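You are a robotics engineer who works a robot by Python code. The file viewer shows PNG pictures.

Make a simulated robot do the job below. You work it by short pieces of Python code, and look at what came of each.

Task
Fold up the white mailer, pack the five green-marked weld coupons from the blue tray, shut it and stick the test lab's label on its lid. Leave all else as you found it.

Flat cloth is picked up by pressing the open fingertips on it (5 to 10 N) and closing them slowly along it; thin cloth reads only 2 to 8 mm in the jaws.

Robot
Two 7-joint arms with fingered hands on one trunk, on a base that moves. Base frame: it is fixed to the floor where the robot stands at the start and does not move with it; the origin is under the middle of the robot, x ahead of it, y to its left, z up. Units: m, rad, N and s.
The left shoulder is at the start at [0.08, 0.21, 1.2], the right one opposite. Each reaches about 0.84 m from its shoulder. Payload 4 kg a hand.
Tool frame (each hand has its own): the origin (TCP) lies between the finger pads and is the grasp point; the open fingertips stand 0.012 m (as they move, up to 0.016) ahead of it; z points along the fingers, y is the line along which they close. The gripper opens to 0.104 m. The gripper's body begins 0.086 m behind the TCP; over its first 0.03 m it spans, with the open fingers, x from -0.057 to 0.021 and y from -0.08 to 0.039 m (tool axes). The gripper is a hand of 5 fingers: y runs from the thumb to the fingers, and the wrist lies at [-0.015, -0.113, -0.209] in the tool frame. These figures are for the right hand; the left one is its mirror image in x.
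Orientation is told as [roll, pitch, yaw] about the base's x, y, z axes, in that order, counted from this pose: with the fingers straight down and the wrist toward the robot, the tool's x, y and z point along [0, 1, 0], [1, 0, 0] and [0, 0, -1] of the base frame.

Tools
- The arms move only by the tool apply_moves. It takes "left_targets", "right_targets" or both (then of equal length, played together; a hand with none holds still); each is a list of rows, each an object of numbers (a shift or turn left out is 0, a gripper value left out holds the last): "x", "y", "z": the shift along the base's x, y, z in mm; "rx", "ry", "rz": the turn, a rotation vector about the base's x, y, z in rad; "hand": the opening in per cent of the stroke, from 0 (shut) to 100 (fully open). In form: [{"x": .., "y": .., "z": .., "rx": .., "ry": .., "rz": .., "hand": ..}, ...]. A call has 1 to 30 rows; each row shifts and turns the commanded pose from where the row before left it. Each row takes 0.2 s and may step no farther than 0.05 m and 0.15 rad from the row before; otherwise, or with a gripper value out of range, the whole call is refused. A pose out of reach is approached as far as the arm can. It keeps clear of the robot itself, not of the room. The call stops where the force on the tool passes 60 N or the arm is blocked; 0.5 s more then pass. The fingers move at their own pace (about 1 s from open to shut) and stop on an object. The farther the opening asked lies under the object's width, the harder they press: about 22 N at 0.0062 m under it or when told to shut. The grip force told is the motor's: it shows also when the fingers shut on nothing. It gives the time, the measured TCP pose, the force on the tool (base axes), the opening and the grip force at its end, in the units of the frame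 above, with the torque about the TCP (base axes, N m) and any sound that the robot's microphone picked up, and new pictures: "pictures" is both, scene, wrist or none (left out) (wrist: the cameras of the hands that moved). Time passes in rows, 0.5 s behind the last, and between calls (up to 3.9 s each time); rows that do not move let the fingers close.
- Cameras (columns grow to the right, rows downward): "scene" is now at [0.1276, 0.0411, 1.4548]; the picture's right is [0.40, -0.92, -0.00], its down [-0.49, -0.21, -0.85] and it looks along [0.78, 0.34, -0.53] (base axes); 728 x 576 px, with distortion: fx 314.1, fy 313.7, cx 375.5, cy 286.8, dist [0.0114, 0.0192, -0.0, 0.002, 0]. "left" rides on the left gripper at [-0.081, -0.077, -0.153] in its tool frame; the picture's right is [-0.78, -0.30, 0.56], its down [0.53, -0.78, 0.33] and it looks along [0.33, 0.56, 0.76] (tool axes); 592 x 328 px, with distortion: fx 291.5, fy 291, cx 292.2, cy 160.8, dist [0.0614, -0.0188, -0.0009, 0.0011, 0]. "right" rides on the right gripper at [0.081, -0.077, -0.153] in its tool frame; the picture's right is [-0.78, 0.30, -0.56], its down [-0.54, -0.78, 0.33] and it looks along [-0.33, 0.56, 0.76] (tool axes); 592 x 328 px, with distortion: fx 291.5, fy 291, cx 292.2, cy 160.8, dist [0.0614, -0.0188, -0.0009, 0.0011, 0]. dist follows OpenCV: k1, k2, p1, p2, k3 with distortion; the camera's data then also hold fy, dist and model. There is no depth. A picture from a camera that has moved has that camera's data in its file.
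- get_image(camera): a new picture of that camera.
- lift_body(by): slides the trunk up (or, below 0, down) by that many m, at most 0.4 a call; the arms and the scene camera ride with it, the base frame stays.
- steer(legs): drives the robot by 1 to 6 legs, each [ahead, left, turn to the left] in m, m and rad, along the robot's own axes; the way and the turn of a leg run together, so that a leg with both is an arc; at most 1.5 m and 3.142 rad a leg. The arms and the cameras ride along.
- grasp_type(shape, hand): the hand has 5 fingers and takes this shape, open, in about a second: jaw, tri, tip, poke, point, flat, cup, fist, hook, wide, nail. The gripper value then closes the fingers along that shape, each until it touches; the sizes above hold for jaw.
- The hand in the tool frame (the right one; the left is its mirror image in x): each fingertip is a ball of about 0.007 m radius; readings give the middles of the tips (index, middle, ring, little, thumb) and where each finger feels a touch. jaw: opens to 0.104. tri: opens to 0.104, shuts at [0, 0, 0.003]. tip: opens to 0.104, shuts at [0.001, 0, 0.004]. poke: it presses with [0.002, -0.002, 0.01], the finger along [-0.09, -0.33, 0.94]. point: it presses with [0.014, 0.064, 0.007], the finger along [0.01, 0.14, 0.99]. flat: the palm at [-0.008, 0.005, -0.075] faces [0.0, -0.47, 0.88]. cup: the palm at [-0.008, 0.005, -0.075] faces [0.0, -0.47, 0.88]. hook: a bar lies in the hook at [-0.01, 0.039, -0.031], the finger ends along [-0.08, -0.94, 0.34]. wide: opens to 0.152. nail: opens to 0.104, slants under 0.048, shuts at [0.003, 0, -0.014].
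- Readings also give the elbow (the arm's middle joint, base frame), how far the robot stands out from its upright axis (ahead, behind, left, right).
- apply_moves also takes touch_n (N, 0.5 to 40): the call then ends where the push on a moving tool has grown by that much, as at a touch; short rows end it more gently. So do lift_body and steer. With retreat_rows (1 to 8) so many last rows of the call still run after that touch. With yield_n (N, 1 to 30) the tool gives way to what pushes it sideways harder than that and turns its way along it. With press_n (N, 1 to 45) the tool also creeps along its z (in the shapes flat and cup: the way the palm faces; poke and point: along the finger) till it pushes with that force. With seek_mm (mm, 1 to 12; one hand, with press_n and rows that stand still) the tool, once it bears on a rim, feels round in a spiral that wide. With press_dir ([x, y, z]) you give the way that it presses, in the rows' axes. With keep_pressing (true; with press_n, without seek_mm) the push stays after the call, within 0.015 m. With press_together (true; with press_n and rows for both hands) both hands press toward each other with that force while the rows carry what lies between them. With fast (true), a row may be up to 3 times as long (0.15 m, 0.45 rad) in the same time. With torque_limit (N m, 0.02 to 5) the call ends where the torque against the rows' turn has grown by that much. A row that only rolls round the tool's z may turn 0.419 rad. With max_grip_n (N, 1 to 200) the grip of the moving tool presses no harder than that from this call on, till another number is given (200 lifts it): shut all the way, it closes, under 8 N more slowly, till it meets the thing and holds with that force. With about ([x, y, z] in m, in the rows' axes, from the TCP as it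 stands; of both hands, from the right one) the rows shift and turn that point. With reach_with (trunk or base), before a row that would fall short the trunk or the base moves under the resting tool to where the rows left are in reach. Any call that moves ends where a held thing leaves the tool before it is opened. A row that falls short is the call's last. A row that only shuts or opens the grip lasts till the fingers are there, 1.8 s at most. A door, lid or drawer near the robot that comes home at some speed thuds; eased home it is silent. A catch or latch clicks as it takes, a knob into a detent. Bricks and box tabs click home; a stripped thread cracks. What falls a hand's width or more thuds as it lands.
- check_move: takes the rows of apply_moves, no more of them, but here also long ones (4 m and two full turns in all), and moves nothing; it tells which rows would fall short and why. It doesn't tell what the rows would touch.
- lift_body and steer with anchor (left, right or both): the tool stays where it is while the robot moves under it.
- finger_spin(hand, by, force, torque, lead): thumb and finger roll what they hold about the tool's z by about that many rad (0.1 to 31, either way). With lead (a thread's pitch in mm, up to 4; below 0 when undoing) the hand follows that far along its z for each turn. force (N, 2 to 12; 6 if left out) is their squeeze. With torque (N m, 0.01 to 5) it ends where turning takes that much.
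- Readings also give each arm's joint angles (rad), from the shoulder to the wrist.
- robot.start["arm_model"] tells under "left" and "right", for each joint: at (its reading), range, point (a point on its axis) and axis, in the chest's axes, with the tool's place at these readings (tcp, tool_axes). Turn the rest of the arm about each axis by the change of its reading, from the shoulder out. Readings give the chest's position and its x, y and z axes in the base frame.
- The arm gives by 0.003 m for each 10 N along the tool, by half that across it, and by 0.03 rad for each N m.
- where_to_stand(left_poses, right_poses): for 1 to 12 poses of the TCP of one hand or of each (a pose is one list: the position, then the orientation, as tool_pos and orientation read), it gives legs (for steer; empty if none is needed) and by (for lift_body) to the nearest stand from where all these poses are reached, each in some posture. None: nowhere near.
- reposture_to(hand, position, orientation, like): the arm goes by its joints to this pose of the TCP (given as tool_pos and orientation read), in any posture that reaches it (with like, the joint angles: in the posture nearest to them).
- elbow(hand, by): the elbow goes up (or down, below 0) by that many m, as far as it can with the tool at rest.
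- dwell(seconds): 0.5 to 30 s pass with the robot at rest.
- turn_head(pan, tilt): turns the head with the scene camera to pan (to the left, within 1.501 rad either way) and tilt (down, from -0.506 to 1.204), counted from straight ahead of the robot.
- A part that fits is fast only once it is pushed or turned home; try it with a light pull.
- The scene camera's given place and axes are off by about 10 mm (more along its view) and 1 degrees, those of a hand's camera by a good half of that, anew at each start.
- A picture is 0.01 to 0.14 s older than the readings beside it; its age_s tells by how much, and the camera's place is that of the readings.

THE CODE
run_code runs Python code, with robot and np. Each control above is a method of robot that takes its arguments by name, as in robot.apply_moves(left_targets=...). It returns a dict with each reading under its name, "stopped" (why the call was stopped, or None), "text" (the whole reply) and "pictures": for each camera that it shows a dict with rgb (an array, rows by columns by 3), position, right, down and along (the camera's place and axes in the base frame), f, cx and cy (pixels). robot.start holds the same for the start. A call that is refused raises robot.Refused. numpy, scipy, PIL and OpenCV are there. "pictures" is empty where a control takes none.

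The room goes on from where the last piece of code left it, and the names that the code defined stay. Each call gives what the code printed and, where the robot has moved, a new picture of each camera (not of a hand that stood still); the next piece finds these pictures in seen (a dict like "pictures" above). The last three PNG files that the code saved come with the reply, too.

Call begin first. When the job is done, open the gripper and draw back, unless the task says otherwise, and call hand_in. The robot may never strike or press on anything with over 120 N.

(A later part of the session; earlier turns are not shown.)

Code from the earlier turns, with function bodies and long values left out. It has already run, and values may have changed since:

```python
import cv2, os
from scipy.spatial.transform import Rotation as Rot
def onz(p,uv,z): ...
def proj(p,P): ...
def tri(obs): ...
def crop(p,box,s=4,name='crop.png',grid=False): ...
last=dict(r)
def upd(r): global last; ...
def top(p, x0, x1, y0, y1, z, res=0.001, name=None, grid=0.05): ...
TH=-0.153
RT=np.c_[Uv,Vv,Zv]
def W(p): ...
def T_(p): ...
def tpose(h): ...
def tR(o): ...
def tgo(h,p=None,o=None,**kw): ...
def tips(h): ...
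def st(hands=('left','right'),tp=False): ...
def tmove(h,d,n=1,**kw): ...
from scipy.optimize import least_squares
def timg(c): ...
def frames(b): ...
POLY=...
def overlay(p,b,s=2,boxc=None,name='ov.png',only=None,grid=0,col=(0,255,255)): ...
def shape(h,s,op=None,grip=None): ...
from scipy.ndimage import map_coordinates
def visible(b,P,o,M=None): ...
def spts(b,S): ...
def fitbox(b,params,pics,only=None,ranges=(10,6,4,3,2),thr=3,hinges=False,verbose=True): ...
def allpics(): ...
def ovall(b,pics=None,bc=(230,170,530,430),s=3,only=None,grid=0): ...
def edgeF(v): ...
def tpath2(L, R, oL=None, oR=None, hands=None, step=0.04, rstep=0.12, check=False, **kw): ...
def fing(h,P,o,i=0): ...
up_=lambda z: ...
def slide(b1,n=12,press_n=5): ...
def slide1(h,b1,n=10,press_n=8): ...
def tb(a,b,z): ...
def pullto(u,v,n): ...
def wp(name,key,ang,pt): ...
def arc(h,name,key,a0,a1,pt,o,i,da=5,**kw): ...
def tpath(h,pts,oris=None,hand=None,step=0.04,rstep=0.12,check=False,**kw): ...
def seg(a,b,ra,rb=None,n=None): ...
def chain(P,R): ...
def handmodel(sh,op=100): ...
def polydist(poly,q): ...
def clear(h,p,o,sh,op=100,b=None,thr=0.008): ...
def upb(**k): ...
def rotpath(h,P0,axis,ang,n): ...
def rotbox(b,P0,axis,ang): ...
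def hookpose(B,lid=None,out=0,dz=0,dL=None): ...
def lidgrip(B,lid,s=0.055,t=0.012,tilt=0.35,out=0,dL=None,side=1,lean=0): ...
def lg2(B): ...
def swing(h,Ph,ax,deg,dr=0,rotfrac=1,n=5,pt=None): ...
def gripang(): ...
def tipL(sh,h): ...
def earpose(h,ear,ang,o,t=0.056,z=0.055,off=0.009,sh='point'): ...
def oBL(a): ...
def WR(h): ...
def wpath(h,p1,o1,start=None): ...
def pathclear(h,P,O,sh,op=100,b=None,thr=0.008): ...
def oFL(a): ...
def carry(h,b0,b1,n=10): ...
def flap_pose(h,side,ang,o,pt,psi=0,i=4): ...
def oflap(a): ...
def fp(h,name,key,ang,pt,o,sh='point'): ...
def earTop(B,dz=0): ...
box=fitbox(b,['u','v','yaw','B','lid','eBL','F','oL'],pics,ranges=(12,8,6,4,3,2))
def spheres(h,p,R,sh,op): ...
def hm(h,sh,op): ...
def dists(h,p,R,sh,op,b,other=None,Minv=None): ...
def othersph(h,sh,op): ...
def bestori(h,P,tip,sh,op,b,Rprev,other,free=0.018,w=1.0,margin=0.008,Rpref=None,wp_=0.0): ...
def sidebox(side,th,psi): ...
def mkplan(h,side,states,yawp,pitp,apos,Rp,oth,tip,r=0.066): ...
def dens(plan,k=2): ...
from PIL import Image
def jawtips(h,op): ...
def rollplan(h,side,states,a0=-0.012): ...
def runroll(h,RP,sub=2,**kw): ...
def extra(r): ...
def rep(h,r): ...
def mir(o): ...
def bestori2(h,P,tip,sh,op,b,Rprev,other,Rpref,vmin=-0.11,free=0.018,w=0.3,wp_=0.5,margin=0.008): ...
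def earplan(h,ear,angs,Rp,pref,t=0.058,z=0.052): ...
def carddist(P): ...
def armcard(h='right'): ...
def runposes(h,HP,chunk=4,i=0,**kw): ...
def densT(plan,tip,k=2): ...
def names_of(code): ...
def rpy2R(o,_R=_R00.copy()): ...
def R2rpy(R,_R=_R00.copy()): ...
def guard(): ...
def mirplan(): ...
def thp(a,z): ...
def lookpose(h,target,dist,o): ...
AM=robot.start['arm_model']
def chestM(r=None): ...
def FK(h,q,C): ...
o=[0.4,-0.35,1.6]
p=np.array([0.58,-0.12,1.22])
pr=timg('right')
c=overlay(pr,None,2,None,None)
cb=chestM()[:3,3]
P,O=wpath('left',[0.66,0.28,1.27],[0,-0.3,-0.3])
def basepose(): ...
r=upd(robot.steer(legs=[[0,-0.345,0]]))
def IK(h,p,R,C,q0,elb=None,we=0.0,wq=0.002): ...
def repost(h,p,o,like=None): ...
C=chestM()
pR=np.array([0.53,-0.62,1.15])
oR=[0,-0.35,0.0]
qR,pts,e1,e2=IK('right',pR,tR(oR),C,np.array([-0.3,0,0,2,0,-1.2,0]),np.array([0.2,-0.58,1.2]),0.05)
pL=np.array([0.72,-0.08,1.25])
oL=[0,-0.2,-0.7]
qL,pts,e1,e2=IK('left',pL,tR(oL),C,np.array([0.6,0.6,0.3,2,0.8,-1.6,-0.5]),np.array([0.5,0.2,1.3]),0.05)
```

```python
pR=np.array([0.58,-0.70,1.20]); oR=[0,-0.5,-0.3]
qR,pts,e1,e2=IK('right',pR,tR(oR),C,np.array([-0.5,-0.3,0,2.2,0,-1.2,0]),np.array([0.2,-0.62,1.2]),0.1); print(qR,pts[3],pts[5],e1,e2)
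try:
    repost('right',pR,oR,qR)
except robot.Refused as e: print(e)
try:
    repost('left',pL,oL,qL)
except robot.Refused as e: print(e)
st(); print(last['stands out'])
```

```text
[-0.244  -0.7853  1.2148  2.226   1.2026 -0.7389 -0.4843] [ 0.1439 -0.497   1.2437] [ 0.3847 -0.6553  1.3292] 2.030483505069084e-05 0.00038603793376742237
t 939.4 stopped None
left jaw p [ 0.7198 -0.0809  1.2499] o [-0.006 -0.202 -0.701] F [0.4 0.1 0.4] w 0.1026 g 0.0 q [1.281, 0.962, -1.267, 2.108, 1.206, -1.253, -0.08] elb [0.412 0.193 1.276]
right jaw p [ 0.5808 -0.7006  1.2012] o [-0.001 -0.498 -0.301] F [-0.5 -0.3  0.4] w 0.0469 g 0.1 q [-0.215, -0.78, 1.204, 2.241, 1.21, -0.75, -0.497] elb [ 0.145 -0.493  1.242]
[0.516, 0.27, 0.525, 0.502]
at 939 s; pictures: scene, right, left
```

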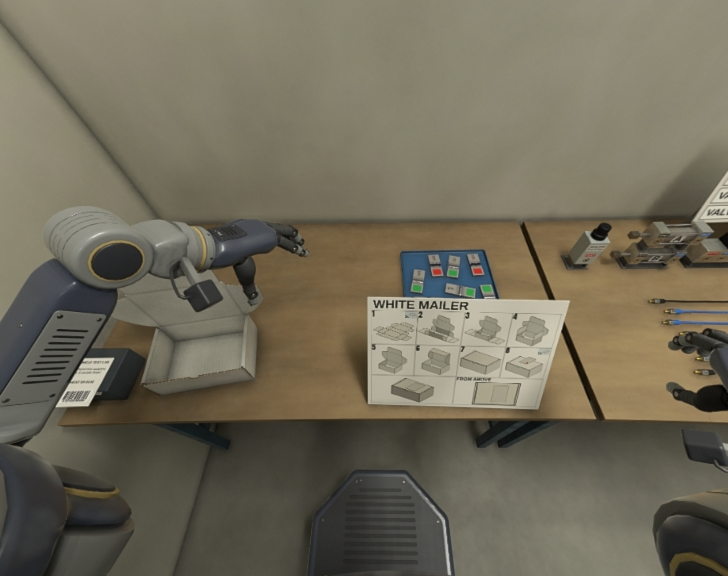

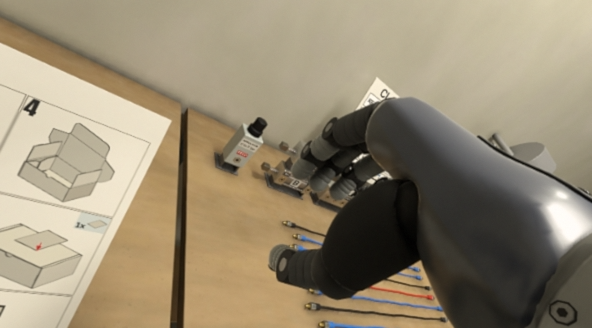

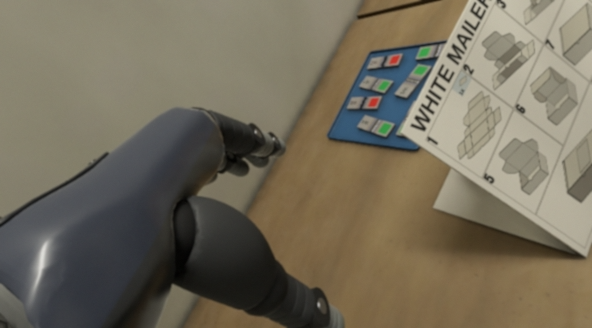

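```python
psA=timg('scene'); plA=timg('left')
print('card bottom',onz(psA,[[368.5,403.5],[539,408.5]],0.85))
r=upd(robot.steer(legs=[[0.18,0,0],[0,0,-0.35]])); print(basepose(),r['stopped'],extra(r)); st()
upd(robot.turn_head(pan=0.1,tilt=1.0))
pics=allpics()
a=top(pics[0],0.75,1.2,-0.7,-0.25,0.865,0.0006); c=top(pics[1],0.75,1.2,-0.7,-0.25,0.865,0.0006)
Image.fromarray(np.hstack([a,c])).save('tr.png')
```

```text
card bottom [[ 0.6156 -0.2256  0.85  ]
 [ 0.6077 -0.6476  0.85  ]]
[ 0.4595 -0.2572 -0.348 ] None {}
t 942.2 stopped None
left jaw p [ 0.9303 -0.2393  1.25  ] o [-0.004 -0.204 -1.044] F [-0.2 -1.   0. ] w 0.1026 g 0.0 q [1.281, 0.963, -1.265, 2.107, 1.206, -1.253, -0.08] elb [0.732 0.121 1.272]
right jaw p [ 0.5906 -0.7746  1.1998] o [ 0.    -0.497 -0.644] F [-0.4 -0.2  0.1] w 0.0469 g 0.1 q [-0.215, -0.78, 1.204, 2.239, 1.21, -0.75, -0.497] elb [ 0.248 -0.433  1.242]
at 943 s; pictures: scene, right, left, tr.png
```

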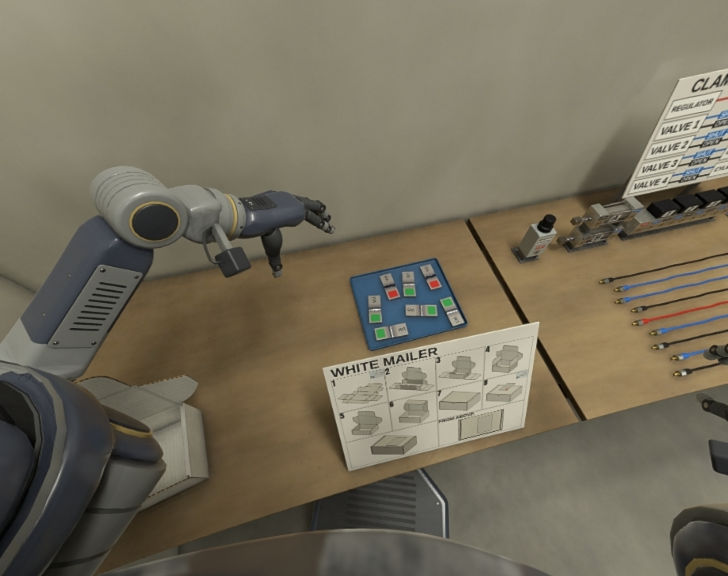

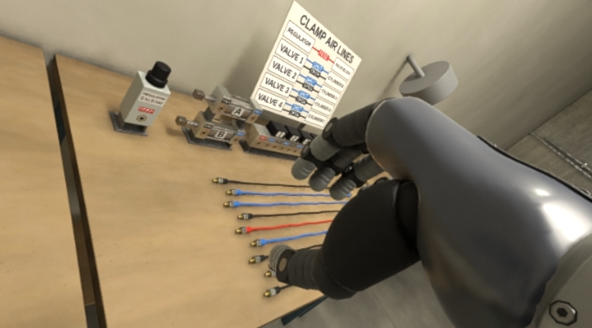

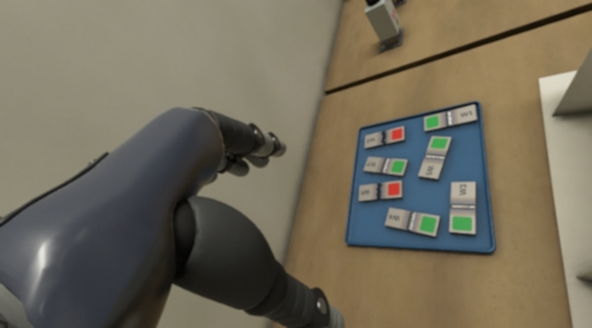

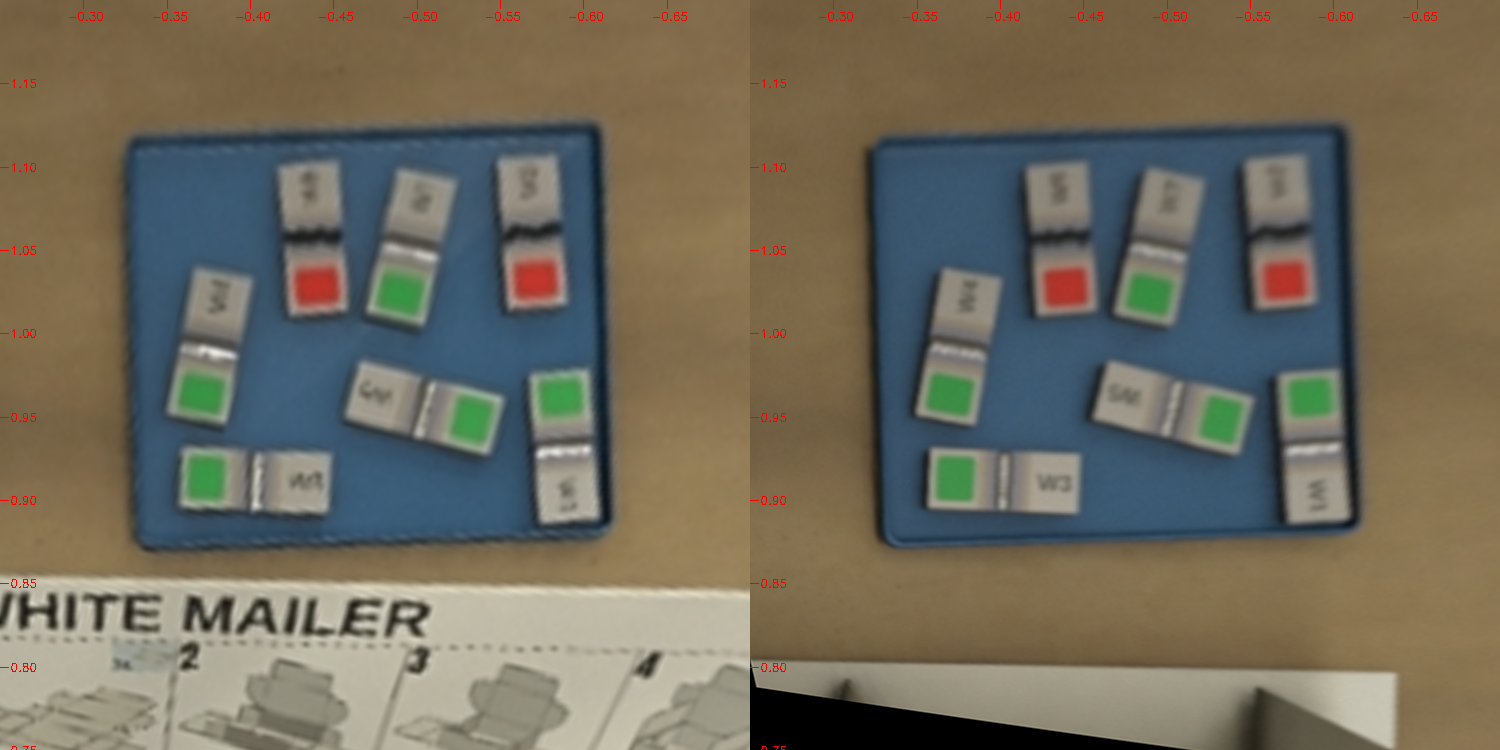

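```python
def px2(x,y): return np.array([1.2-y*0.0006,-0.25-(x-750)*0.0006])
CO={'W4':[(941,269),(1002,276),(975,425),(915,416)],'W3':[(928,448),(1081,454),(1080,514),(927,510)],'W7':[(1146,168),(1205,178),(1173,327),(1114,316)],'W5':[(1108,361),(1254,396),(1238,455),(1091,420)],'W1':[(1278,371),(1340,369),(1351,521),(1286,524)],'W6':[(1026,165),(1088,161),(1097,313),(1036,317)],'W2':[(1243,158),(1306,154),(1316,305),(1254,309)]}
CP={}
for k,v in CO.items():
    Pq=np.array([px2(*x) for x in v]); c=Pq.mean(0); U_,s_,Vt=np.linalg.svd(Pq-c); d=Vt[0]*(1 if (Vt[0]@[1,-1])>0 else -1)
    CP[k]=np.array([c[0],c[1],np.arctan2(d[1],d[0])]); print(k,CP[k],s_)
def marks(p,roi=None):
    im=p['rgb'].astype(int); out=[]
    for nm,m in (('g',(im[...,1]>im[...,0]+35)&(im[...,1]>im[...,2]+35)),('r',(im[...,0]>im[...,1]+70)&(im[...,0]>im[...,2]+70)&(im[...,1]<90))):
        n,lab,stt,cen=cv2.connectedComponentsWithStats(m.astype(np.uint8))
        out+=[(nm,cen[i],stt[i,4]) for i in range(1,n) if stt[i,4]>25]
    return out
mk=[[(m[0],m[1],onz(p,m[1],0.865)[0]) for m in marks(p)] for p in (pics[0],pics[1],psA,plA)]
for nm,uv,X in mk[1]:
    ob=[(pics[1],uv)]
    for p,l in zip((pics[0],psA,plA),(mk[0],mk[2],mk[3])):
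        c=[m for m in l if np.linalg.norm(m[2]-X)<0.006]
        if c: ob.append((p,c[0][1]))
    print(nm,tri(ob))
def segd(a,b,f,n=14): return f(np.array([a+(b-a)*t for t in np.linspace(0,1,n)])).min()
def boxdist(P):
    out=np.full(len(P),9.)
    for k,M in frames(box).items():
        if k in ('lid','tuck','dL','dR','F','oL','oR','B'):
            Mi=np.linalg.inv(M);Q=P@Mi[:3,:3].T+Mi[:3,3]; out=np.minimum(out,np.hypot(polydist(POLY[k],Q[:,:2]),Q[:,2]))
    return out
def armclr(pts):
    return min(segd(pts[1],pts[3],carddist),segd(pts[3],pts[5],carddist)),min(segd(pts[1],pts[3],boxdist),segd(pts[3],pts[5],boxdist))
C=chestM(); q0=np.array(last['left_joint angles'])
for k,o in [('W4',[0,0,-1.745]),('W7',[0,0,-1.78]),('W7',[0.3,0,-1.78]),('W7',[-0.3,0,-1.78]),('W1',[0,0,-1.51]),('W3',[0,0,-1.6]),('W3',[0,0,-3.17]),('W5',[0,0,-0.23]),('W5',[0,0,-1.8]),('W5',[0,0,-3.37])]:
  for dz in (0,-0.08):
    C2=C.copy(); C2[2,3]+=dz; p=np.array([CP[k][0],CP[k][1],0.865])
    q,pts,e1,e2=IK('left',p,tR(o),C2,q0,np.array([0.85,-0.1,1.35]),0.05); print(k,o,dz,np.round(q,2),'elb',np.round(pts[3],2),'err',round(e1,3),round(e2,3),'clr',np.round(armclr(pts),3))
```

```text
W4 [ 0.9921 -0.375  -0.1862] [0.0902 0.0366]
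W3 [ 0.9111 -0.4024 -1.6065] [0.0919 0.0366]
W7 [ 1.0516 -0.4957 -0.2189] [0.0912 0.0359]
W5 [ 0.9552 -0.5036 -1.7977] [0.0904 0.0367]
W1 [ 0.9323 -0.5882  0.067 ] [0.0917 0.0381]
W6 [ 1.0566 -0.437   0.0619] [0.0914 0.037 ]
W2 [ 1.0611 -0.5678  0.0706] [0.0908 0.0376]
g (array([ 0.962 , -0.5867,  0.8636]), [array([0.1, 0.1]), array([0. , 0.2]), array([ 0.2, -0. ]), array([-0.4,  0. ])])
g (array([ 0.9481, -0.5327,  0.8643]), [array([0.1, 0.1]), array([-0.2,  0.2]), array([0.3, 0.1]), array([-0.5, -0.1])])
g (array([ 1.024 , -0.4899,  0.8638]), [array([-0.1,  0. ]), array([-0.1,  0.3]), array([0.2, 0.2]), array([-0.5, -0.1])])
g (array([ 0.964 , -0.3705,  0.8629]), [array([-0.1, -0.1]), array([0. , 0.2]), array([0. , 0.2]), array([-0.5, -0.1])])
g (array([ 0.9123, -0.3724,  0.8669]), [array([-0.3, -0.2]), array([-0.1,  0.2])])
r (array([ 1.0323, -0.5711,  0.8636]), [array([-0. ,  0.2]), array([0. , 0.3]), array([ 0.2, -0. ]), array([-0.3, -0.1])])
r (array([ 1.0291, -0.4397,  0.8634]), [array([-0.2,  0.1]), array([-0.1,  0.2]), array([0.2, 0.3]), array([-0.4, -0.2])])
W4 [0, 0, -1.745] 0 [ 0.06  0.89 -1.67  0.17  2.39 -0.85 -1.81] elb [ 0.83 -0.14  1.26] err 0.0 0.0 clr [0.164 0.275]
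W4 [0, 0, -1.745] -0.08 [ 0.35  1.08 -1.9   0.72  2.25 -0.74 -1.45] elb [ 0.87 -0.07  1.24] err 0.0 0.0 clr [0.194 0.215]
W7 [0, 0, -1.78] 0 [-0.23  0.89 -1.11  0.07  1.99 -0.46 -1.81] elb [ 0.8  -0.2   1.26] err 0.03 0.356 clr [0.13  0.323]
W7 [0, 0, -1.78] -0.08 [-0.19  1.06 -1.54  0.07  2.28 -0.74 -1.63] elb [ 0.84 -0.2   1.22] err 0.011 0.188 clr [0.13  0.304]
W7 [0.3, 0, -1.78] 0 [-0.25  0.87 -1.18  0.07  2.19 -0.37 -2.08] elb [ 0.8  -0.2   1.25] err 0.02 0.186 clr [0.119 0.321]
W7 [0.3, 0, -1.78] -0.08 [-0.17  1.05 -1.7   0.13  2.44 -0.64 -1.78] elb [ 0.84 -0.2   1.22] err 0.0 0.0 clr [0.131 0.302]
W7 [-0.3, 0, -1.78] 0 [-0.22  0.9  -0.78  0.07  1.63 -0.55 -1.62] elb [ 0.8  -0.2   1.25] err 0.04 0.545 clr [0.13  0.321]
W7 [-0.3, 0, -1.78] -0.08 [-0.17  1.06 -1.4   0.07  2.16 -0.8  -1.49] elb [ 0.84 -0.2   1.22] err 0.021 0.392 clr [0.13  0.299]
W1 [0, 0, -1.51] 0 [-0.5   0.88 -1.22  0.07  2.04 -0.3  -1.31] elb [ 0.77 -0.24  1.25] err 0.017 0.173 clr [0.083 0.364]
W1 [0, 0, -1.51] -0.08 [-0.39  1.06 -1.7   0.2   2.21 -0.56 -1.  ] elb [ 0.81 -0.25  1.23] err 0.0 0.0 clr [0.106 0.342]
W3 [0, 0, -1.6] 0 [ 0.34  0.82 -1.82  0.79  1.86 -0.47 -1.16] elb [ 0.82 -0.07  1.25] err 0.0 0.0 clr [0.129 0.218]
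W3 [0, 0, -1.6] -0.08 [ 0.47  1.01 -1.94  1.13  1.65 -0.49 -0.76] elb [ 0.86 -0.04  1.22] err 0.0 0.0 clr [0.142 0.178]
W3 [0, 0, -3.17] 0 [-0.28  0.93 -1.41  0.07  1.75 -1.27 -2.62] elb [ 0.81 -0.21  1.27] err 0.01 0.212 clr [0.139 0.342]
W3 [0, 0, -3.17] -0.08 [-0.28  1.07 -1.67  0.07  2.02 -1.53 -2.56] elb [ 0.83 -0.23  1.23] err 0.002 0.056 clr [0.127 0.325]
W5 [0, 0, -0.23] 0 [-0.44  0.88 -1.69  0.32  0.54 -0.69  1.62] elb [ 0.78 -0.24  1.26] err 0.0 0.0 clr [0.066 0.36 ]
W5 [0, 0, -0.23] -0.08 [-0.2   1.09 -1.94  0.79  0.65 -0.92  1.72] elb [ 0.84 -0.21  1.24] err 0.0 0.0 clr [0.084 0.32 ]
W5 [0, 0, -1.8] 0 [-0.3   0.89 -1.37  0.07  2.2  -0.65 -1.7 ] elb [ 0.8  -0.21  1.26] err 0.008 0.119 clr [0.122 0.335]
W5 [0, 0, -1.8] -0.08 [-0.11  1.08 -1.85  0.38  2.41 -0.74 -1.43] elb [ 0.85 -0.19  1.23] err 0.0 0.0 clr [0.144 0.299]
W5 [0, 0, -3.37] 0 [-0.42  0.95 -0.98  0.07  1.29 -1.01 -2.71] elb [ 0.79 -0.24  1.27] err 0.03 0.554 clr [0.126 0.365]
W5 [0, 0, -3.37] -0.08 [-0.4   1.11 -1.42  0.07  1.72 -1.26 -2.66] elb [ 0.81 -0.25  1.23] err 0.019 0.412 clr [0.123 0.349]
at 943 s; pictures: none, as the robot has not moved
```

```python
P,O=wpath('right',[0.55,-0.77,1.34],[0,-1.0,-0.8]); print(tpath('right',P,O,check=True)[:150]); runposes('right',list(zip(P,O)),8,1)
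def drive(u,v,hd,order='tm'):
    bu,bv,bh=basepose(); d=np.array([u-bu,v-bv]); h_=hd if order=='tm' else bh
    mv=[float(d@[np.cos(h_),np.sin(h_)]),float(d@[-np.sin(h_),np.cos(h_)]),0]; tn=[0,0,float(hd-bh)]
    legs=[l for l in ([tn,mv] if order=='tm' else [mv,tn]) if np.abs(l).max()>0.003]
    r=upd(robot.steer(legs=legs)); print('base',basepose(),r['stopped'] or '',extra(r) or ''); return r
drive(0.505,-0.33,-0.45,'mt'); st(); print(last['stands out'])
C=chestM(); q0=np.array(last['left_joint angles'])
for k,o in [('W4',[0,0,-1.76]),('W7',[0,0,-1.79]),('W1',[0,0,-1.5]),('W3',[0,0,-1.6]),('W3',[0,0,-3.17]),('W5',[0,0,-0.23]),('W5',[0,0,-1.8]),('W5',[0.4,0,-3.37])]:
  for dz in (0,-0.07):
    C2=C.copy(); C2[2,3]+=dz; p=np.array([CP[k][0],CP[k][1],0.865])
    q,pts,e1,e2=IK('left',p,tR(o),C2,q0,np.array([0.85,-0.1,1.35]),0.05); 
    q2,pts2,_,_=IK('left',p,tR(o),C2,q0,np.array([0.75,-0.25,0.9]),0.05)
    print(k,o,dz,np.round(q,2),'elb',np.round(pts[3],2),'err',round(e1,3),round(e2,3),'clr',np.round(armclr(pts),3),'low',np.round(pts2[3],2),np.round(armclr(pts2)[0],3))
```

```text
every row is in reach
right fingertips at the last pose, as now bent (base frame): [[0.441, -0.858, 1.363], [0.427, -0.868, 1.363], [0.412, -0.875, 1.
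tip [ 0.5541 -0.7933  1.3625] F [ 0.9  0.2 -0.1] elb [ 0.307 -0.348  1.233] card 0.376 touch [] 
base [ 0.5037 -0.3289 -0.454 ]  
t 947.9 stopped None
left jaw p [ 0.9766 -0.3622  1.2505] o [-0.003 -0.204 -1.149] F [-1.4 -0.1  0.6] w 0.1026 g 0.0 q [1.279, 0.963, -1.264, 2.108, 1.208, -1.253, -0.079] elb [0.818 0.017 1.27 ]
right jaw p [ 0.542  -0.8527  1.3393] o [ 0.002 -1.001 -0.907] F [ 0.5 -0.   0.3] w 0.0469 g 0.0 q [0.276, -0.726, 1.187, 2.388, 1.874, -0.635, -1.009] elb [ 0.342 -0.406  1.228]
[0.516, 0.27, 0.525, 0.505]
W4 [0, 0, -1.76] 0 [ 0.83  0.71 -1.66  0.86  1.68 -0.82 -1.54] elb [ 0.84 -0.08  1.22] err 0.0 0.0 clr [0.172 0.219] low [ 0.76 -0.16  1.16] 0.068
W4 [0, 0, -1.76] -0.07 [ 0.97  0.83 -1.75  1.15  1.6  -0.87 -1.29] elb [ 0.85 -0.05  1.18] err 0.0 0.0 clr [0.182 0.163] low [ 0.75 -0.14  1.09] 0.074
W7 [0, 0, -1.79] 0 [ 0.03  0.88 -1.28  0.07  2.06 -0.86 -1.82] elb [ 0.88 -0.25  1.25] err 0.001 0.028 clr [0.183 0.366] low [ 0.86 -0.27  1.24] 0.155
W7 [0, 0, -1.79] -0.07 [ 0.33  1.01 -1.7   0.57  2.1  -0.81 -1.47] elb [ 0.92 -0.19  1.22] err 0.0 0.0 clr [0.177 0.303] low [ 0.84 -0.23  1.14] 0.08
W1 [0, 0, -1.5] 0 [ 0.09  0.8  -1.69  0.69  1.54 -0.34 -0.63] elb [ 0.88 -0.23  1.24] err 0.0 0.0 clr [0.151 0.343] low [ 0.79 -0.24  1.18] 0.065
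W1 [0, 0, -1.5] -0.07 [ 0.25  0.93 -1.78  1.01  1.23 -0.45 -0.21] elb [ 0.91 -0.2   1.2 ] err 0.0 0.0 clr [0.158 0.304] low [ 0.78 -0.22  1.11] 0.018
W3 [0, 0, -1.6] 0 [ 0.85  0.89 -2.26  1.2   1.74 -0.26 -0.99] elb [ 0.88 -0.07  1.27] err 0.0 0.0 clr [0.153 0.236] low [ 0.67 -0.15  1.15] 0.019
W3 [0, 0, -1.6] -0.07 [ 0.84  1.13 -2.32  1.47  1.48 -0.24 -0.53] elb [ 0.92 -0.06  1.26] err 0.0 0.0 clr [0.163 0.233] low [ 0.66 -0.16  1.08] 0.025
W3 [0, 0, -3.17] 0 [ 0.17  0.85 -1.66  0.48  1.74 -1.38 -2.47] elb [ 0.89 -0.22  1.25] err 0.0 0.0 clr [0.184 0.339] low [ 0.82 -0.24  1.2 ] 0.096
W3 [0, 0, -3.17] -0.07 [ 0.34  1.06 -1.95  0.85  1.96 -1.35 -2.29] elb [ 0.93 -0.19  1.24] err 0.0 0.0 clr [0.192 0.316] low [ 0.82 -0.21  1.12] 0.052
W5 [0, 0, -0.23] 0 [ 0.2   0.73 -1.86  1.01  0.11 -0.99  1.81] elb [ 0.87 -0.21  1.23] err 0.0 0.0 clr [0.091 0.314] low [ 0.74 -0.2   1.16] 0.017
W5 [0, 0, -0.23] -0.07 [ 0.35  0.74 -1.77  1.28  0.09 -1.19  1.63] elb [ 0.87 -0.18  1.16] err 0.0 0.0 clr [0.094 0.252] low [ 0.74 -0.18  1.09] 0.008
W5 [0, 0, -1.8] 0 [ 0.38  0.75 -1.61  0.73  1.75 -0.65 -1.35] elb [ 0.87 -0.17  1.23] err 0.0 0.0 clr [0.159 0.287] low [ 0.78 -0.21  1.17] 0.063
W5 [0, 0, -1.8] -0.07 [ 0.52  0.93 -1.81  1.04  1.71 -0.64 -1.05] elb [ 0.91 -0.14  1.21] err 0.0 0.0 clr [0.174 0.254] low [ 0.79 -0.18  1.1 ] 0.045
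W5 [0.4, 0, -3.37] 0 [-0.1   0.87 -1.12  0.15  1.57 -1.31 -2.96] elb [ 0.87 -0.28  1.25] err 0.007 0.16 clr [0.169 0.383] low [ 0.87 -0.28  1.25] 0.169
W5 [0.4, 0, -3.37] -0.07 [-0.06  0.97 -1.14  0.19  1.62 -1.55 -2.96] elb [ 0.89 -0.28  1.2 ] err 0.0 0.006 clr [0.145 0.358] low [ 0.88 -0.28  1.2 ] 0.137
at 948 s; pictures: scene, right, left
```

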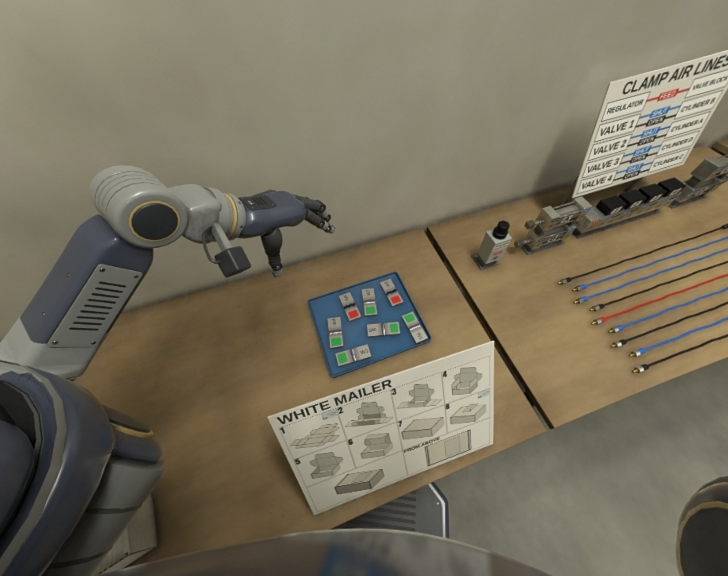

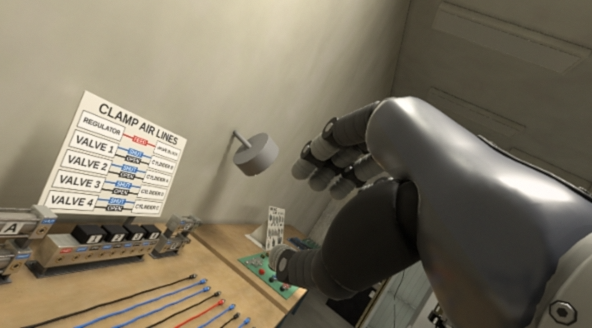

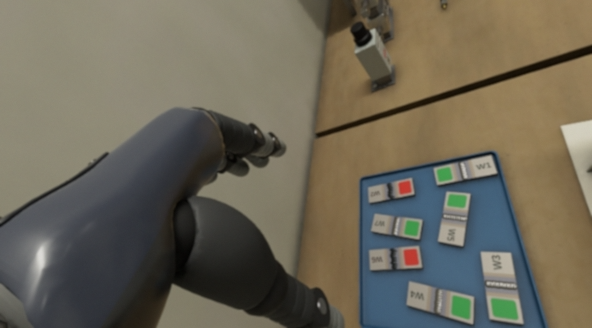

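```python
def armnow(h='left'):
    _,_,pts=FK(h,last[h+'_joint angles'],chestM()); return pts,armclr(pts)
def safego(h,P,O,chunk=2,quiet=False,want=0.115,**kw):
    for k in range(0,len(P),chunk):
        r=tpath(h,P[k:k+chunk],O[k:k+chunk],**kw); pts,(c1,c2)=armnow(h)
        wc=float(carddist(pts[5])[0])
        if c1<min(want,wc-0.005):
            upd(robot.elbow(hand=h,by=0.035)); pts,(c1n,c2)=armnow(h); print('  elbow up',round(c1,3),'->',round(c1n,3)); c1=c1n
        ex=extra(r)
        if not quiet or ex or k+chunk>=len(P): print('p',tpose(h)[0],'F',np.round(T_(r[h+'_contact_force']),1),'elb',np.round(pts[3],2),'clr',round(c1,3),round(c2,3),ex or '')
        if r['stopped'] or c1<0.075 or c2<0.07 or pts[3][1]>0.455 or any('reach' in k_ for k_ in ex): print('HALT'); return False
    return True
shape('left','jaw',58)
o=[0,0,CP['W4'][2]-np.pi/2]; p=np.array([CP['W4'][0],CP['W4'][1],0.93])
P,O=wpath('left',p,o); print(len(P),pathclear('left',P,O,'jaw',58))
safego('left',P,O)
pics=allpics(); crop(pics[1],(200,0,592,328),3,'c.png',20); print(last['trunk travel left (down, up)'])
```

```text
11 {}
p [ 0.9784 -0.371   1.1916] F [-0.   0.2  0.5] elb [0.8  0.01 1.25] clr 0.25 0.158 
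p [ 0.9828 -0.3693  1.1341] F [-0.2 -0.7 -0.6] elb [0.79 0.   1.24] clr 0.229 0.159 
p [ 0.9775 -0.3726  1.0732] F [0.7 0.2 0.6] elb [ 0.79 -0.01  1.23] clr 0.206 0.161 
p [ 0.9859 -0.3783  1.0166] F [ 0.4  0.7 -0.3] elb [ 0.8  -0.03  1.23] clr 0.191 0.172 
p [ 0.9865 -0.3785  0.96  ] F [-0.7 -0.1  0.7] elb [ 0.81 -0.05  1.22] clr 0.179 0.187 
p [ 0.9926 -0.3751  0.9316] F [ 0.1  0.3 -0.5] elb [ 0.82 -0.06  1.22] clr 0.176 0.199 
[-0.825, 0.015]
at 955 s; pictures: scene, left, c.png
```

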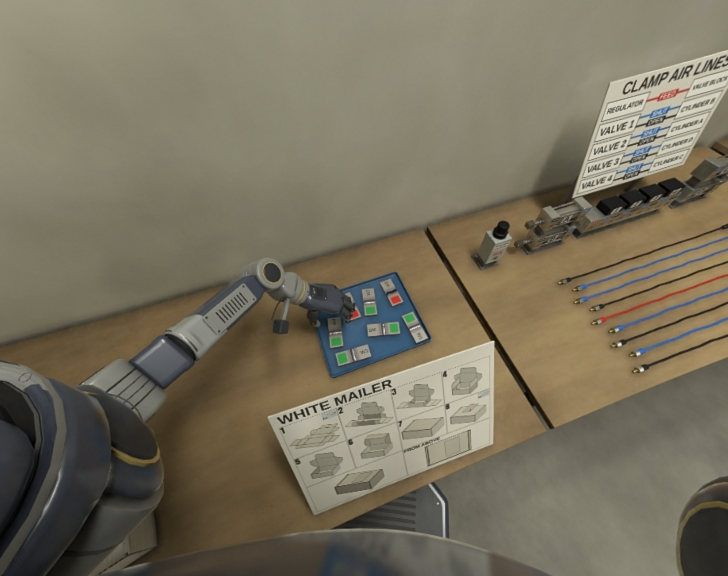

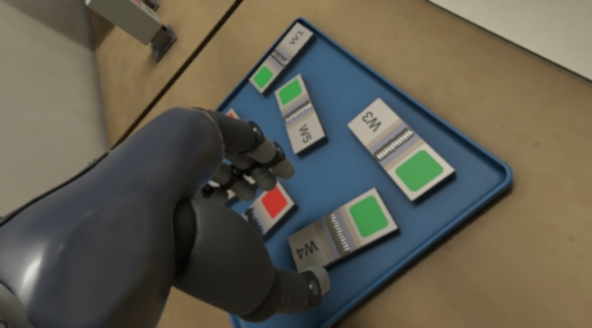

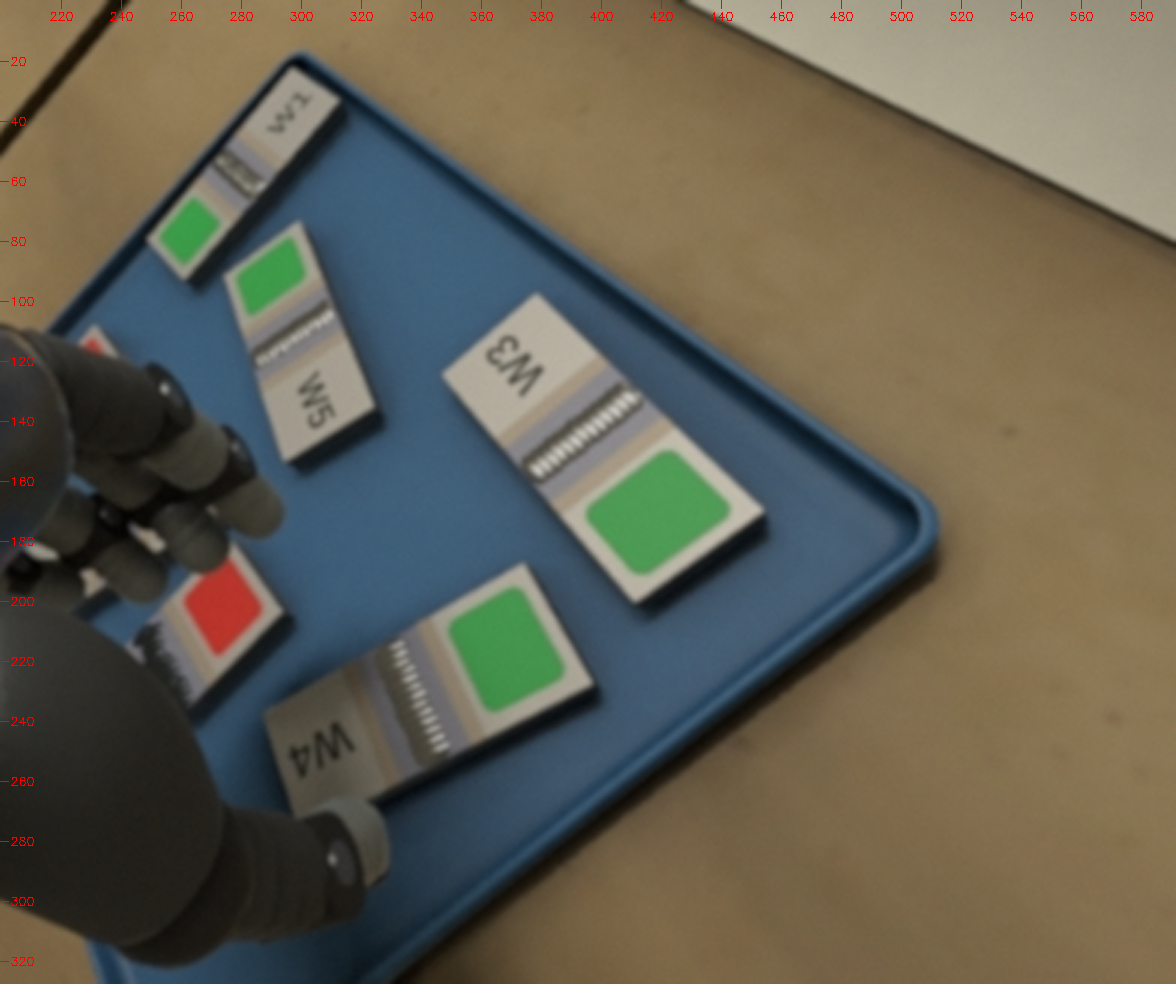

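```python
def fitcoupon(pl,c,z=0.8637,L=0.0905,Wd=0.036,verbose=True):
    x=np.array(c,float)
    S=[((s*L/2*0.9,sg*Wd/2),(0,sg)) for s in np.linspace(-1,1,25) for sg in (1,-1)]+[((sg*L/2,s*Wd/2*0.8),(sg,0)) for s in np.linspace(-1,1,12) for sg in (1,-1)]
    A=np.array([s[0] for s in S]); N=np.array([s[1] for s in S],float)
    for rg in (0.005,0.003,0.002):
        Rm=np.array([[np.cos(x[2]),-np.sin(x[2])],[np.sin(x[2]),np.cos(x[2])]]); Pw=A@Rm.T+x[:2]; Nw=N@Rm.T; rows=[];rhs=[]
        for p in pl:
            g=cv2.GaussianBlur(p['rgb'][...,0].astype(np.float32),(0,0),0.6); s=np.arange(-rg-0.001,rg+0.00101,0.00025)
            X=Pw[:,None]+Nw[:,None]*s[None,:,None]; uv=proj(p,np.c_[X.reshape(-1,2),np.full(X.shape[0]*X.shape[1],z)])
            val=map_coordinates(g,[uv[:,1],uv[:,0]],order=1,mode='nearest').reshape(len(S),-1)
            gr=val[:,:-4]-val[:,4:]; j=gr.argmax(1); ok=(gr.max(1)>12)&(j>0)&(j<gr.shape[1]-1); d=s[2:-2][j]
            for i in np.where(ok)[0]:
                r_=Pw[i]-x[:2]; rows.append([Nw[i,0],Nw[i,1],Nw[i]@[-r_[1],r_[0]],abs(N[i,0])/2,abs(N[i,1])/2]); rhs.append(d[i])
        rows=np.array(rows);rhs=np.array(rhs)
        so=least_squares(lambda y:np.r_[(rows@y-rhs)*1000,y[3:]*1000],np.zeros(5),loss='cauchy',f_scale=0.5); x+=so.x[:3]
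    if verbose: print(np.round(x,4),'size',round(L+so.x[3],4),round(Wd+so.x[4],4),'n',len(rhs),'med',round(float(np.median(abs(so.fun))),2))
    return x
for k in ('W4','W3','W5','W1'):
    fitcoupon([pics[0]],CP[k]); CP[k]=fitcoupon([pics[1]],CP[k])
pl=pics[1]
X=onz(pl,[200+765/3-.33,510/3-.33],0.8637)[0]
for z in (0.856,0.854,0.852): print(z,(proj(pl,[X[0],X[1],z])[0]-[200,0]+.33)*3)
a=top(pics[0],0.85,1.15,-0.63,-0.31,0.8637,0.0004); c=top(pics[1],0.85,1.15,-0.63,-0.31,0.8637,0.0004)
Image.fromarray(np.hstack([a,c])).save('tr.png')
```

```text
[ 0.9935 -0.3763 -0.1731] size 0.0905 0.0358 n 24 med 0.28
[ 0.9922 -0.375  -0.1841] size 0.0894 0.0359 n 64 med 0.1
[ 0.9125 -0.4037 -1.6098] size 0.0897 0.0356 n 60 med 0.31
[ 0.9117 -0.4021 -1.6146] size 0.0895 0.0357 n 74 med 0.1
[ 0.9558 -0.5054 -1.83  ] size 0.0896 0.0359 n 54 med 0.45
[ 0.9551 -0.5034 -1.8212] size 0.0904 0.0359 n 73 med 0.19
[ 0.9333 -0.5897  0.0725] size 0.0905 0.0365 n 61 med 0.26
[ 0.9319 -0.5872  0.0706] size 0.0899 0.0374 n 74 med 0.21
0.856 [769.0637 519.9124]
0.854 [770.0834 522.3972]
0.852 [771.0889 524.8465]
at 955 s; pictures: tr.png
```

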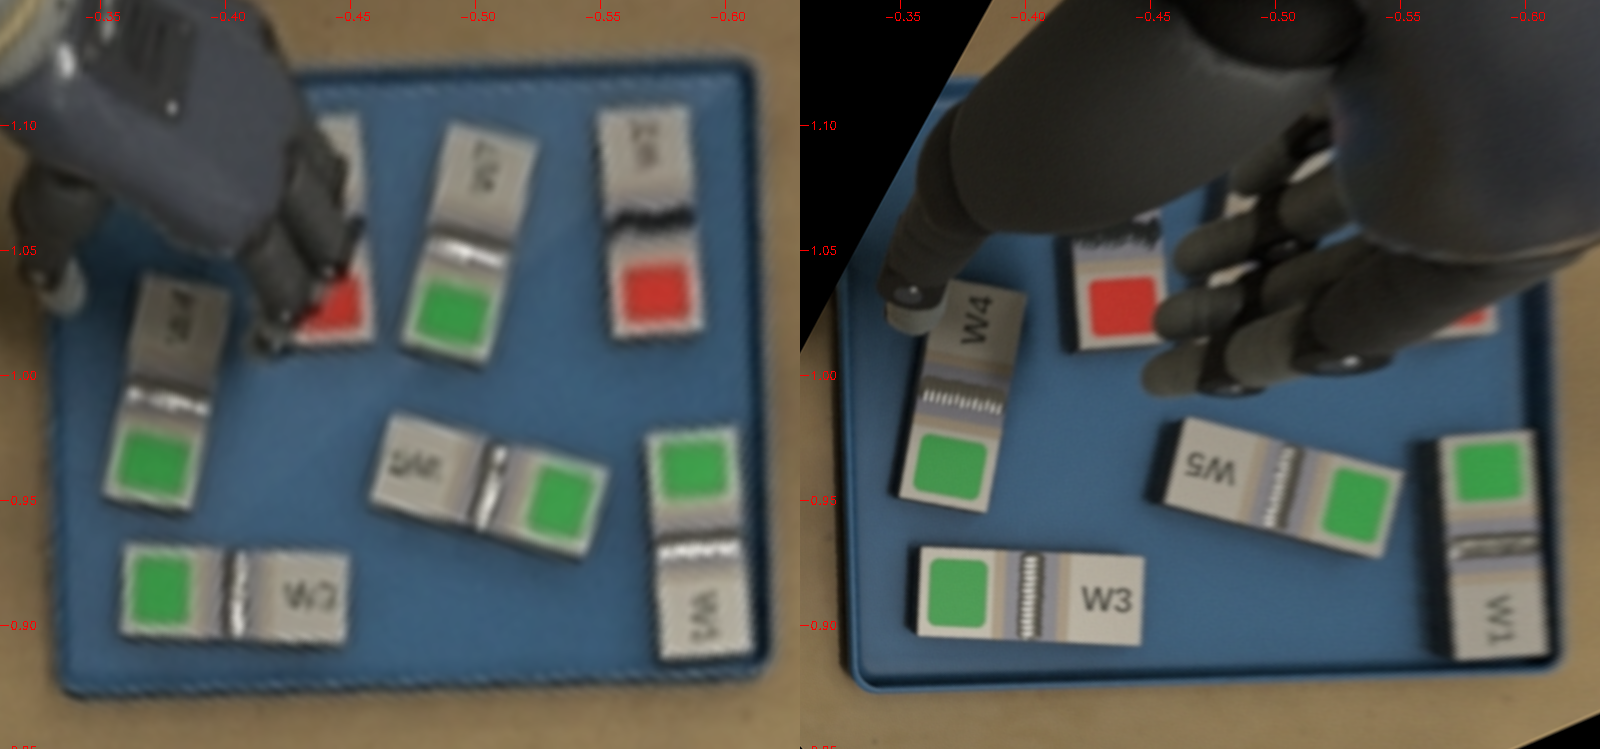

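```python
shape('left','tri',52,200); print(np.array(last['left_fingertips']))
def align(h,p,o,n=2):
    tgo(h,p,o,step=0.02)
    for i in range(n):
        e=np.array(p)-tpose(h)[0]
        if np.linalg.norm(e[:2])<0.0008: break
        tmove(h,[e[0],e[1],0],1)
o=[0,0,CP['W4'][2]-np.pi/2]; p=np.array([CP['W4'][0],CP['W4'][1],0.882])
align('left',p,o); print(tpose('left')[0],armnow()[1])
r=tmove('left',[0,0,-0.022],6,touch_n=3); rep('left',r); print(tips('left'),r.get('left_touch'))
```

```text
[[-0.0086  0.0343  0.0034]
 [ 0.0087  0.0339  0.0047]
 [ 0.0253 -0.0077 -0.0554]
 [ 0.0373 -0.0081 -0.0625]
 [-0.0005 -0.0354  0.0033]]
[ 0.9933 -0.3752  0.8791] (np.float64(0.15637139844946824), np.float64(0.20640908932398347))
left w 0.0539 g 0.1 F [-0.5  0.4  0.2] p [ 0.9927 -0.3761  0.8664] tips [ 0.995  -0.411   0.8618  0.9987 -0.3412  0.863 ] stopped in row 5 (left hand): the force on the tool changed by as much as was asked; the commanded pose now lies on the row's line, as far along as the tool got {'stopped in row 5 (left hand)': "the force on the tool changed by as much as was asked; the commanded pose now lies on the row's line, as far along as the tool got"}
[[ 0.9779 -0.4082  0.8631]
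 [ 0.995  -0.411   0.8618]
 [ 1.019  -0.3731  0.9218]
 [ 1.0308 -0.3749  0.9289]
 [ 0.9987 -0.3412  0.863 ]] None
at 961 s; pictures: scene, left
```

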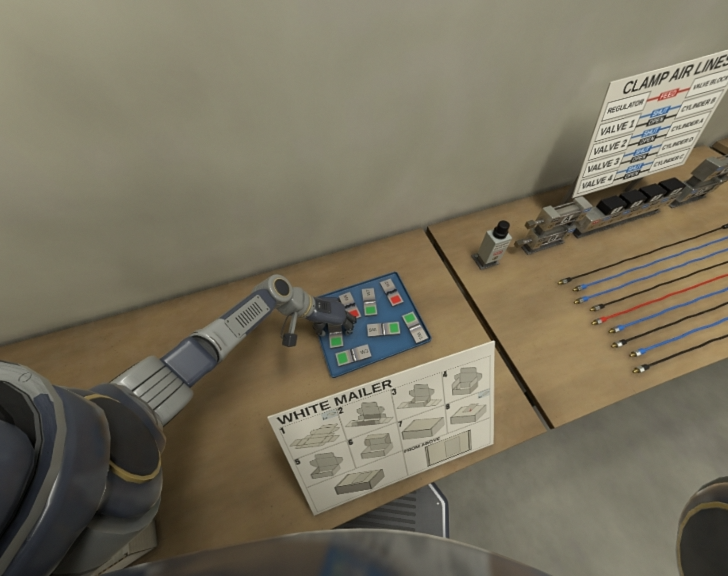

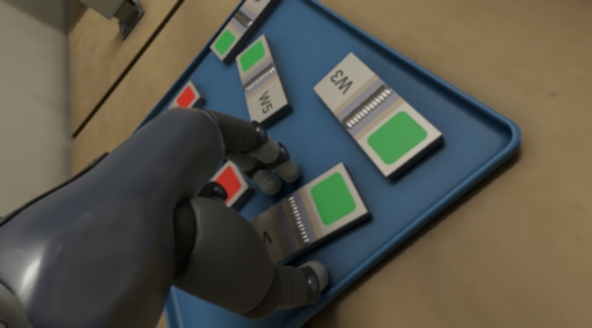

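```python
r=tmove('left',[0,0,-0.002],1); rep('left',r)
r=upd(robot.apply_moves(left_targets=[{'hand':0}]+[{}]*3)); rep('left',r); print(tips('left')[[0,1,4]],r.get('left_touch'))
r=tmove('left',[0,0,0.02],4); r=upd(robot.apply_moves(left_targets=[{}]*3)); rep('left',r); print(r['left_mean force'],r['left_wrist_torque'],r.get('left_touch'))
```

```text
left w 0.0539 g 0.0 F [ 0.6 -0.4  4.7] p [ 0.9906 -0.3763  0.8661] tips [ 0.9929 -0.4113  0.8615  0.9967 -0.3414  0.8627]  
left w 0.0347 g 0.0 F [-0.1  1.   5.7] p [ 0.9926 -0.3747  0.8659] tips [ 0.9971 -0.3998  0.8614  0.997  -0.3459  0.8617]  
[[ 0.9801 -0.3976  0.8619]
 [ 0.9971 -0.3998  0.8614]
 [ 0.997  -0.3459  0.8617]] [[-0.0131, 0.0261, 0.0124], None, None, None, [-0.0027, -0.0334, 0.0119]]
left w 0.0221 g 22.2 F [ 1.   0.4 -2.7] p [ 0.9915 -0.3749  0.8851] tips [ 0.9964 -0.3946  0.8819  0.995  -0.3562  0.882 ]  
[-0.03, 0.02, -2.23] [-0.01, -0.03, 0.0] [[-0.0081, 0.0135, 0.0043], [0.0088, 0.0136, 0.0042], None, None, [0.0055, -0.0219, 0.0118]]
at 964 s; pictures: scene, left
```

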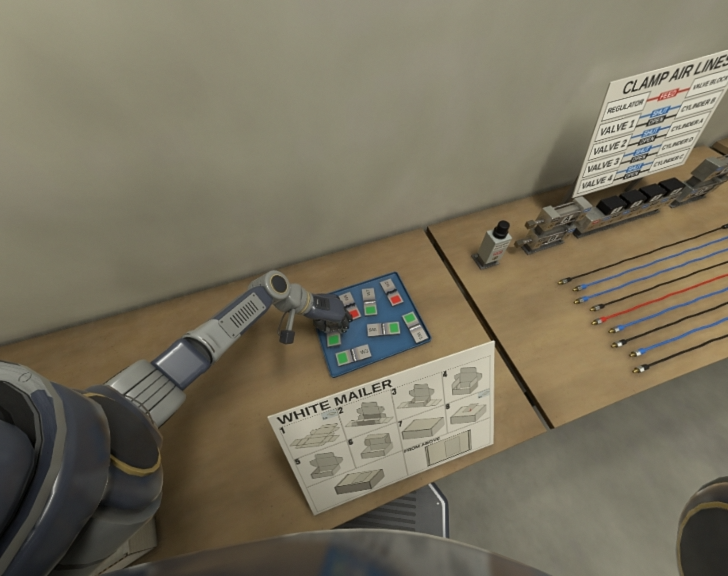

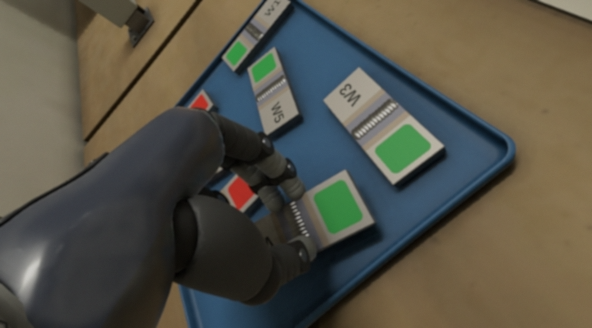

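```python
pl=timg('left'); crop(pl,(220,140,420,300),5,'c.png')
r=tmove('left',[0,0,-0.02],6,touch_n=3); rep('left',r)
r=upd(robot.apply_moves(left_targets=[{'hand':52}]+[{}]*2)); rep('left',r)
r=tmove('left',[0,0,0.04],3); rep('left',r)
pics=allpics(); CP['W4']=fitcoupon([pics[1]],CP['W4'])
```

```text
left w 0.022 g 22.1 F [ 0.6 -0.4 -1.5] p [ 0.9915 -0.3767  0.8715] tips [ 0.9964 -0.3964  0.8683  0.9954 -0.3582  0.8681] stopped in row 6 (left hand): the force on the tool changed by as much as was asked; the commanded pose now lies on the row's line, as far along as the tool got {'stopped in row 6 (left hand)': "the force on the tool changed by as much as was asked; the commanded pose now lies on the row's line, as far along as the tool got"}
left w 0.0541 g 0.1 F [-0.3 -0.5 -1.7] p [ 0.9914 -0.377   0.8712] tips [ 0.9939 -0.412   0.8677  0.9974 -0.3426  0.8683]  
left w 0.0541 g 0.1 F [ 0.5 -0.6  0.6] p [ 0.9924 -0.3751  0.9128] tips [ 0.9949 -0.4101  0.9093  0.9983 -0.3407  0.9099]  
[ 0.9927 -0.3728 -0.2167] size 0.0892 0.0358 n 62 med 0.12
at 969 s; pictures: scene, left, c.png
```

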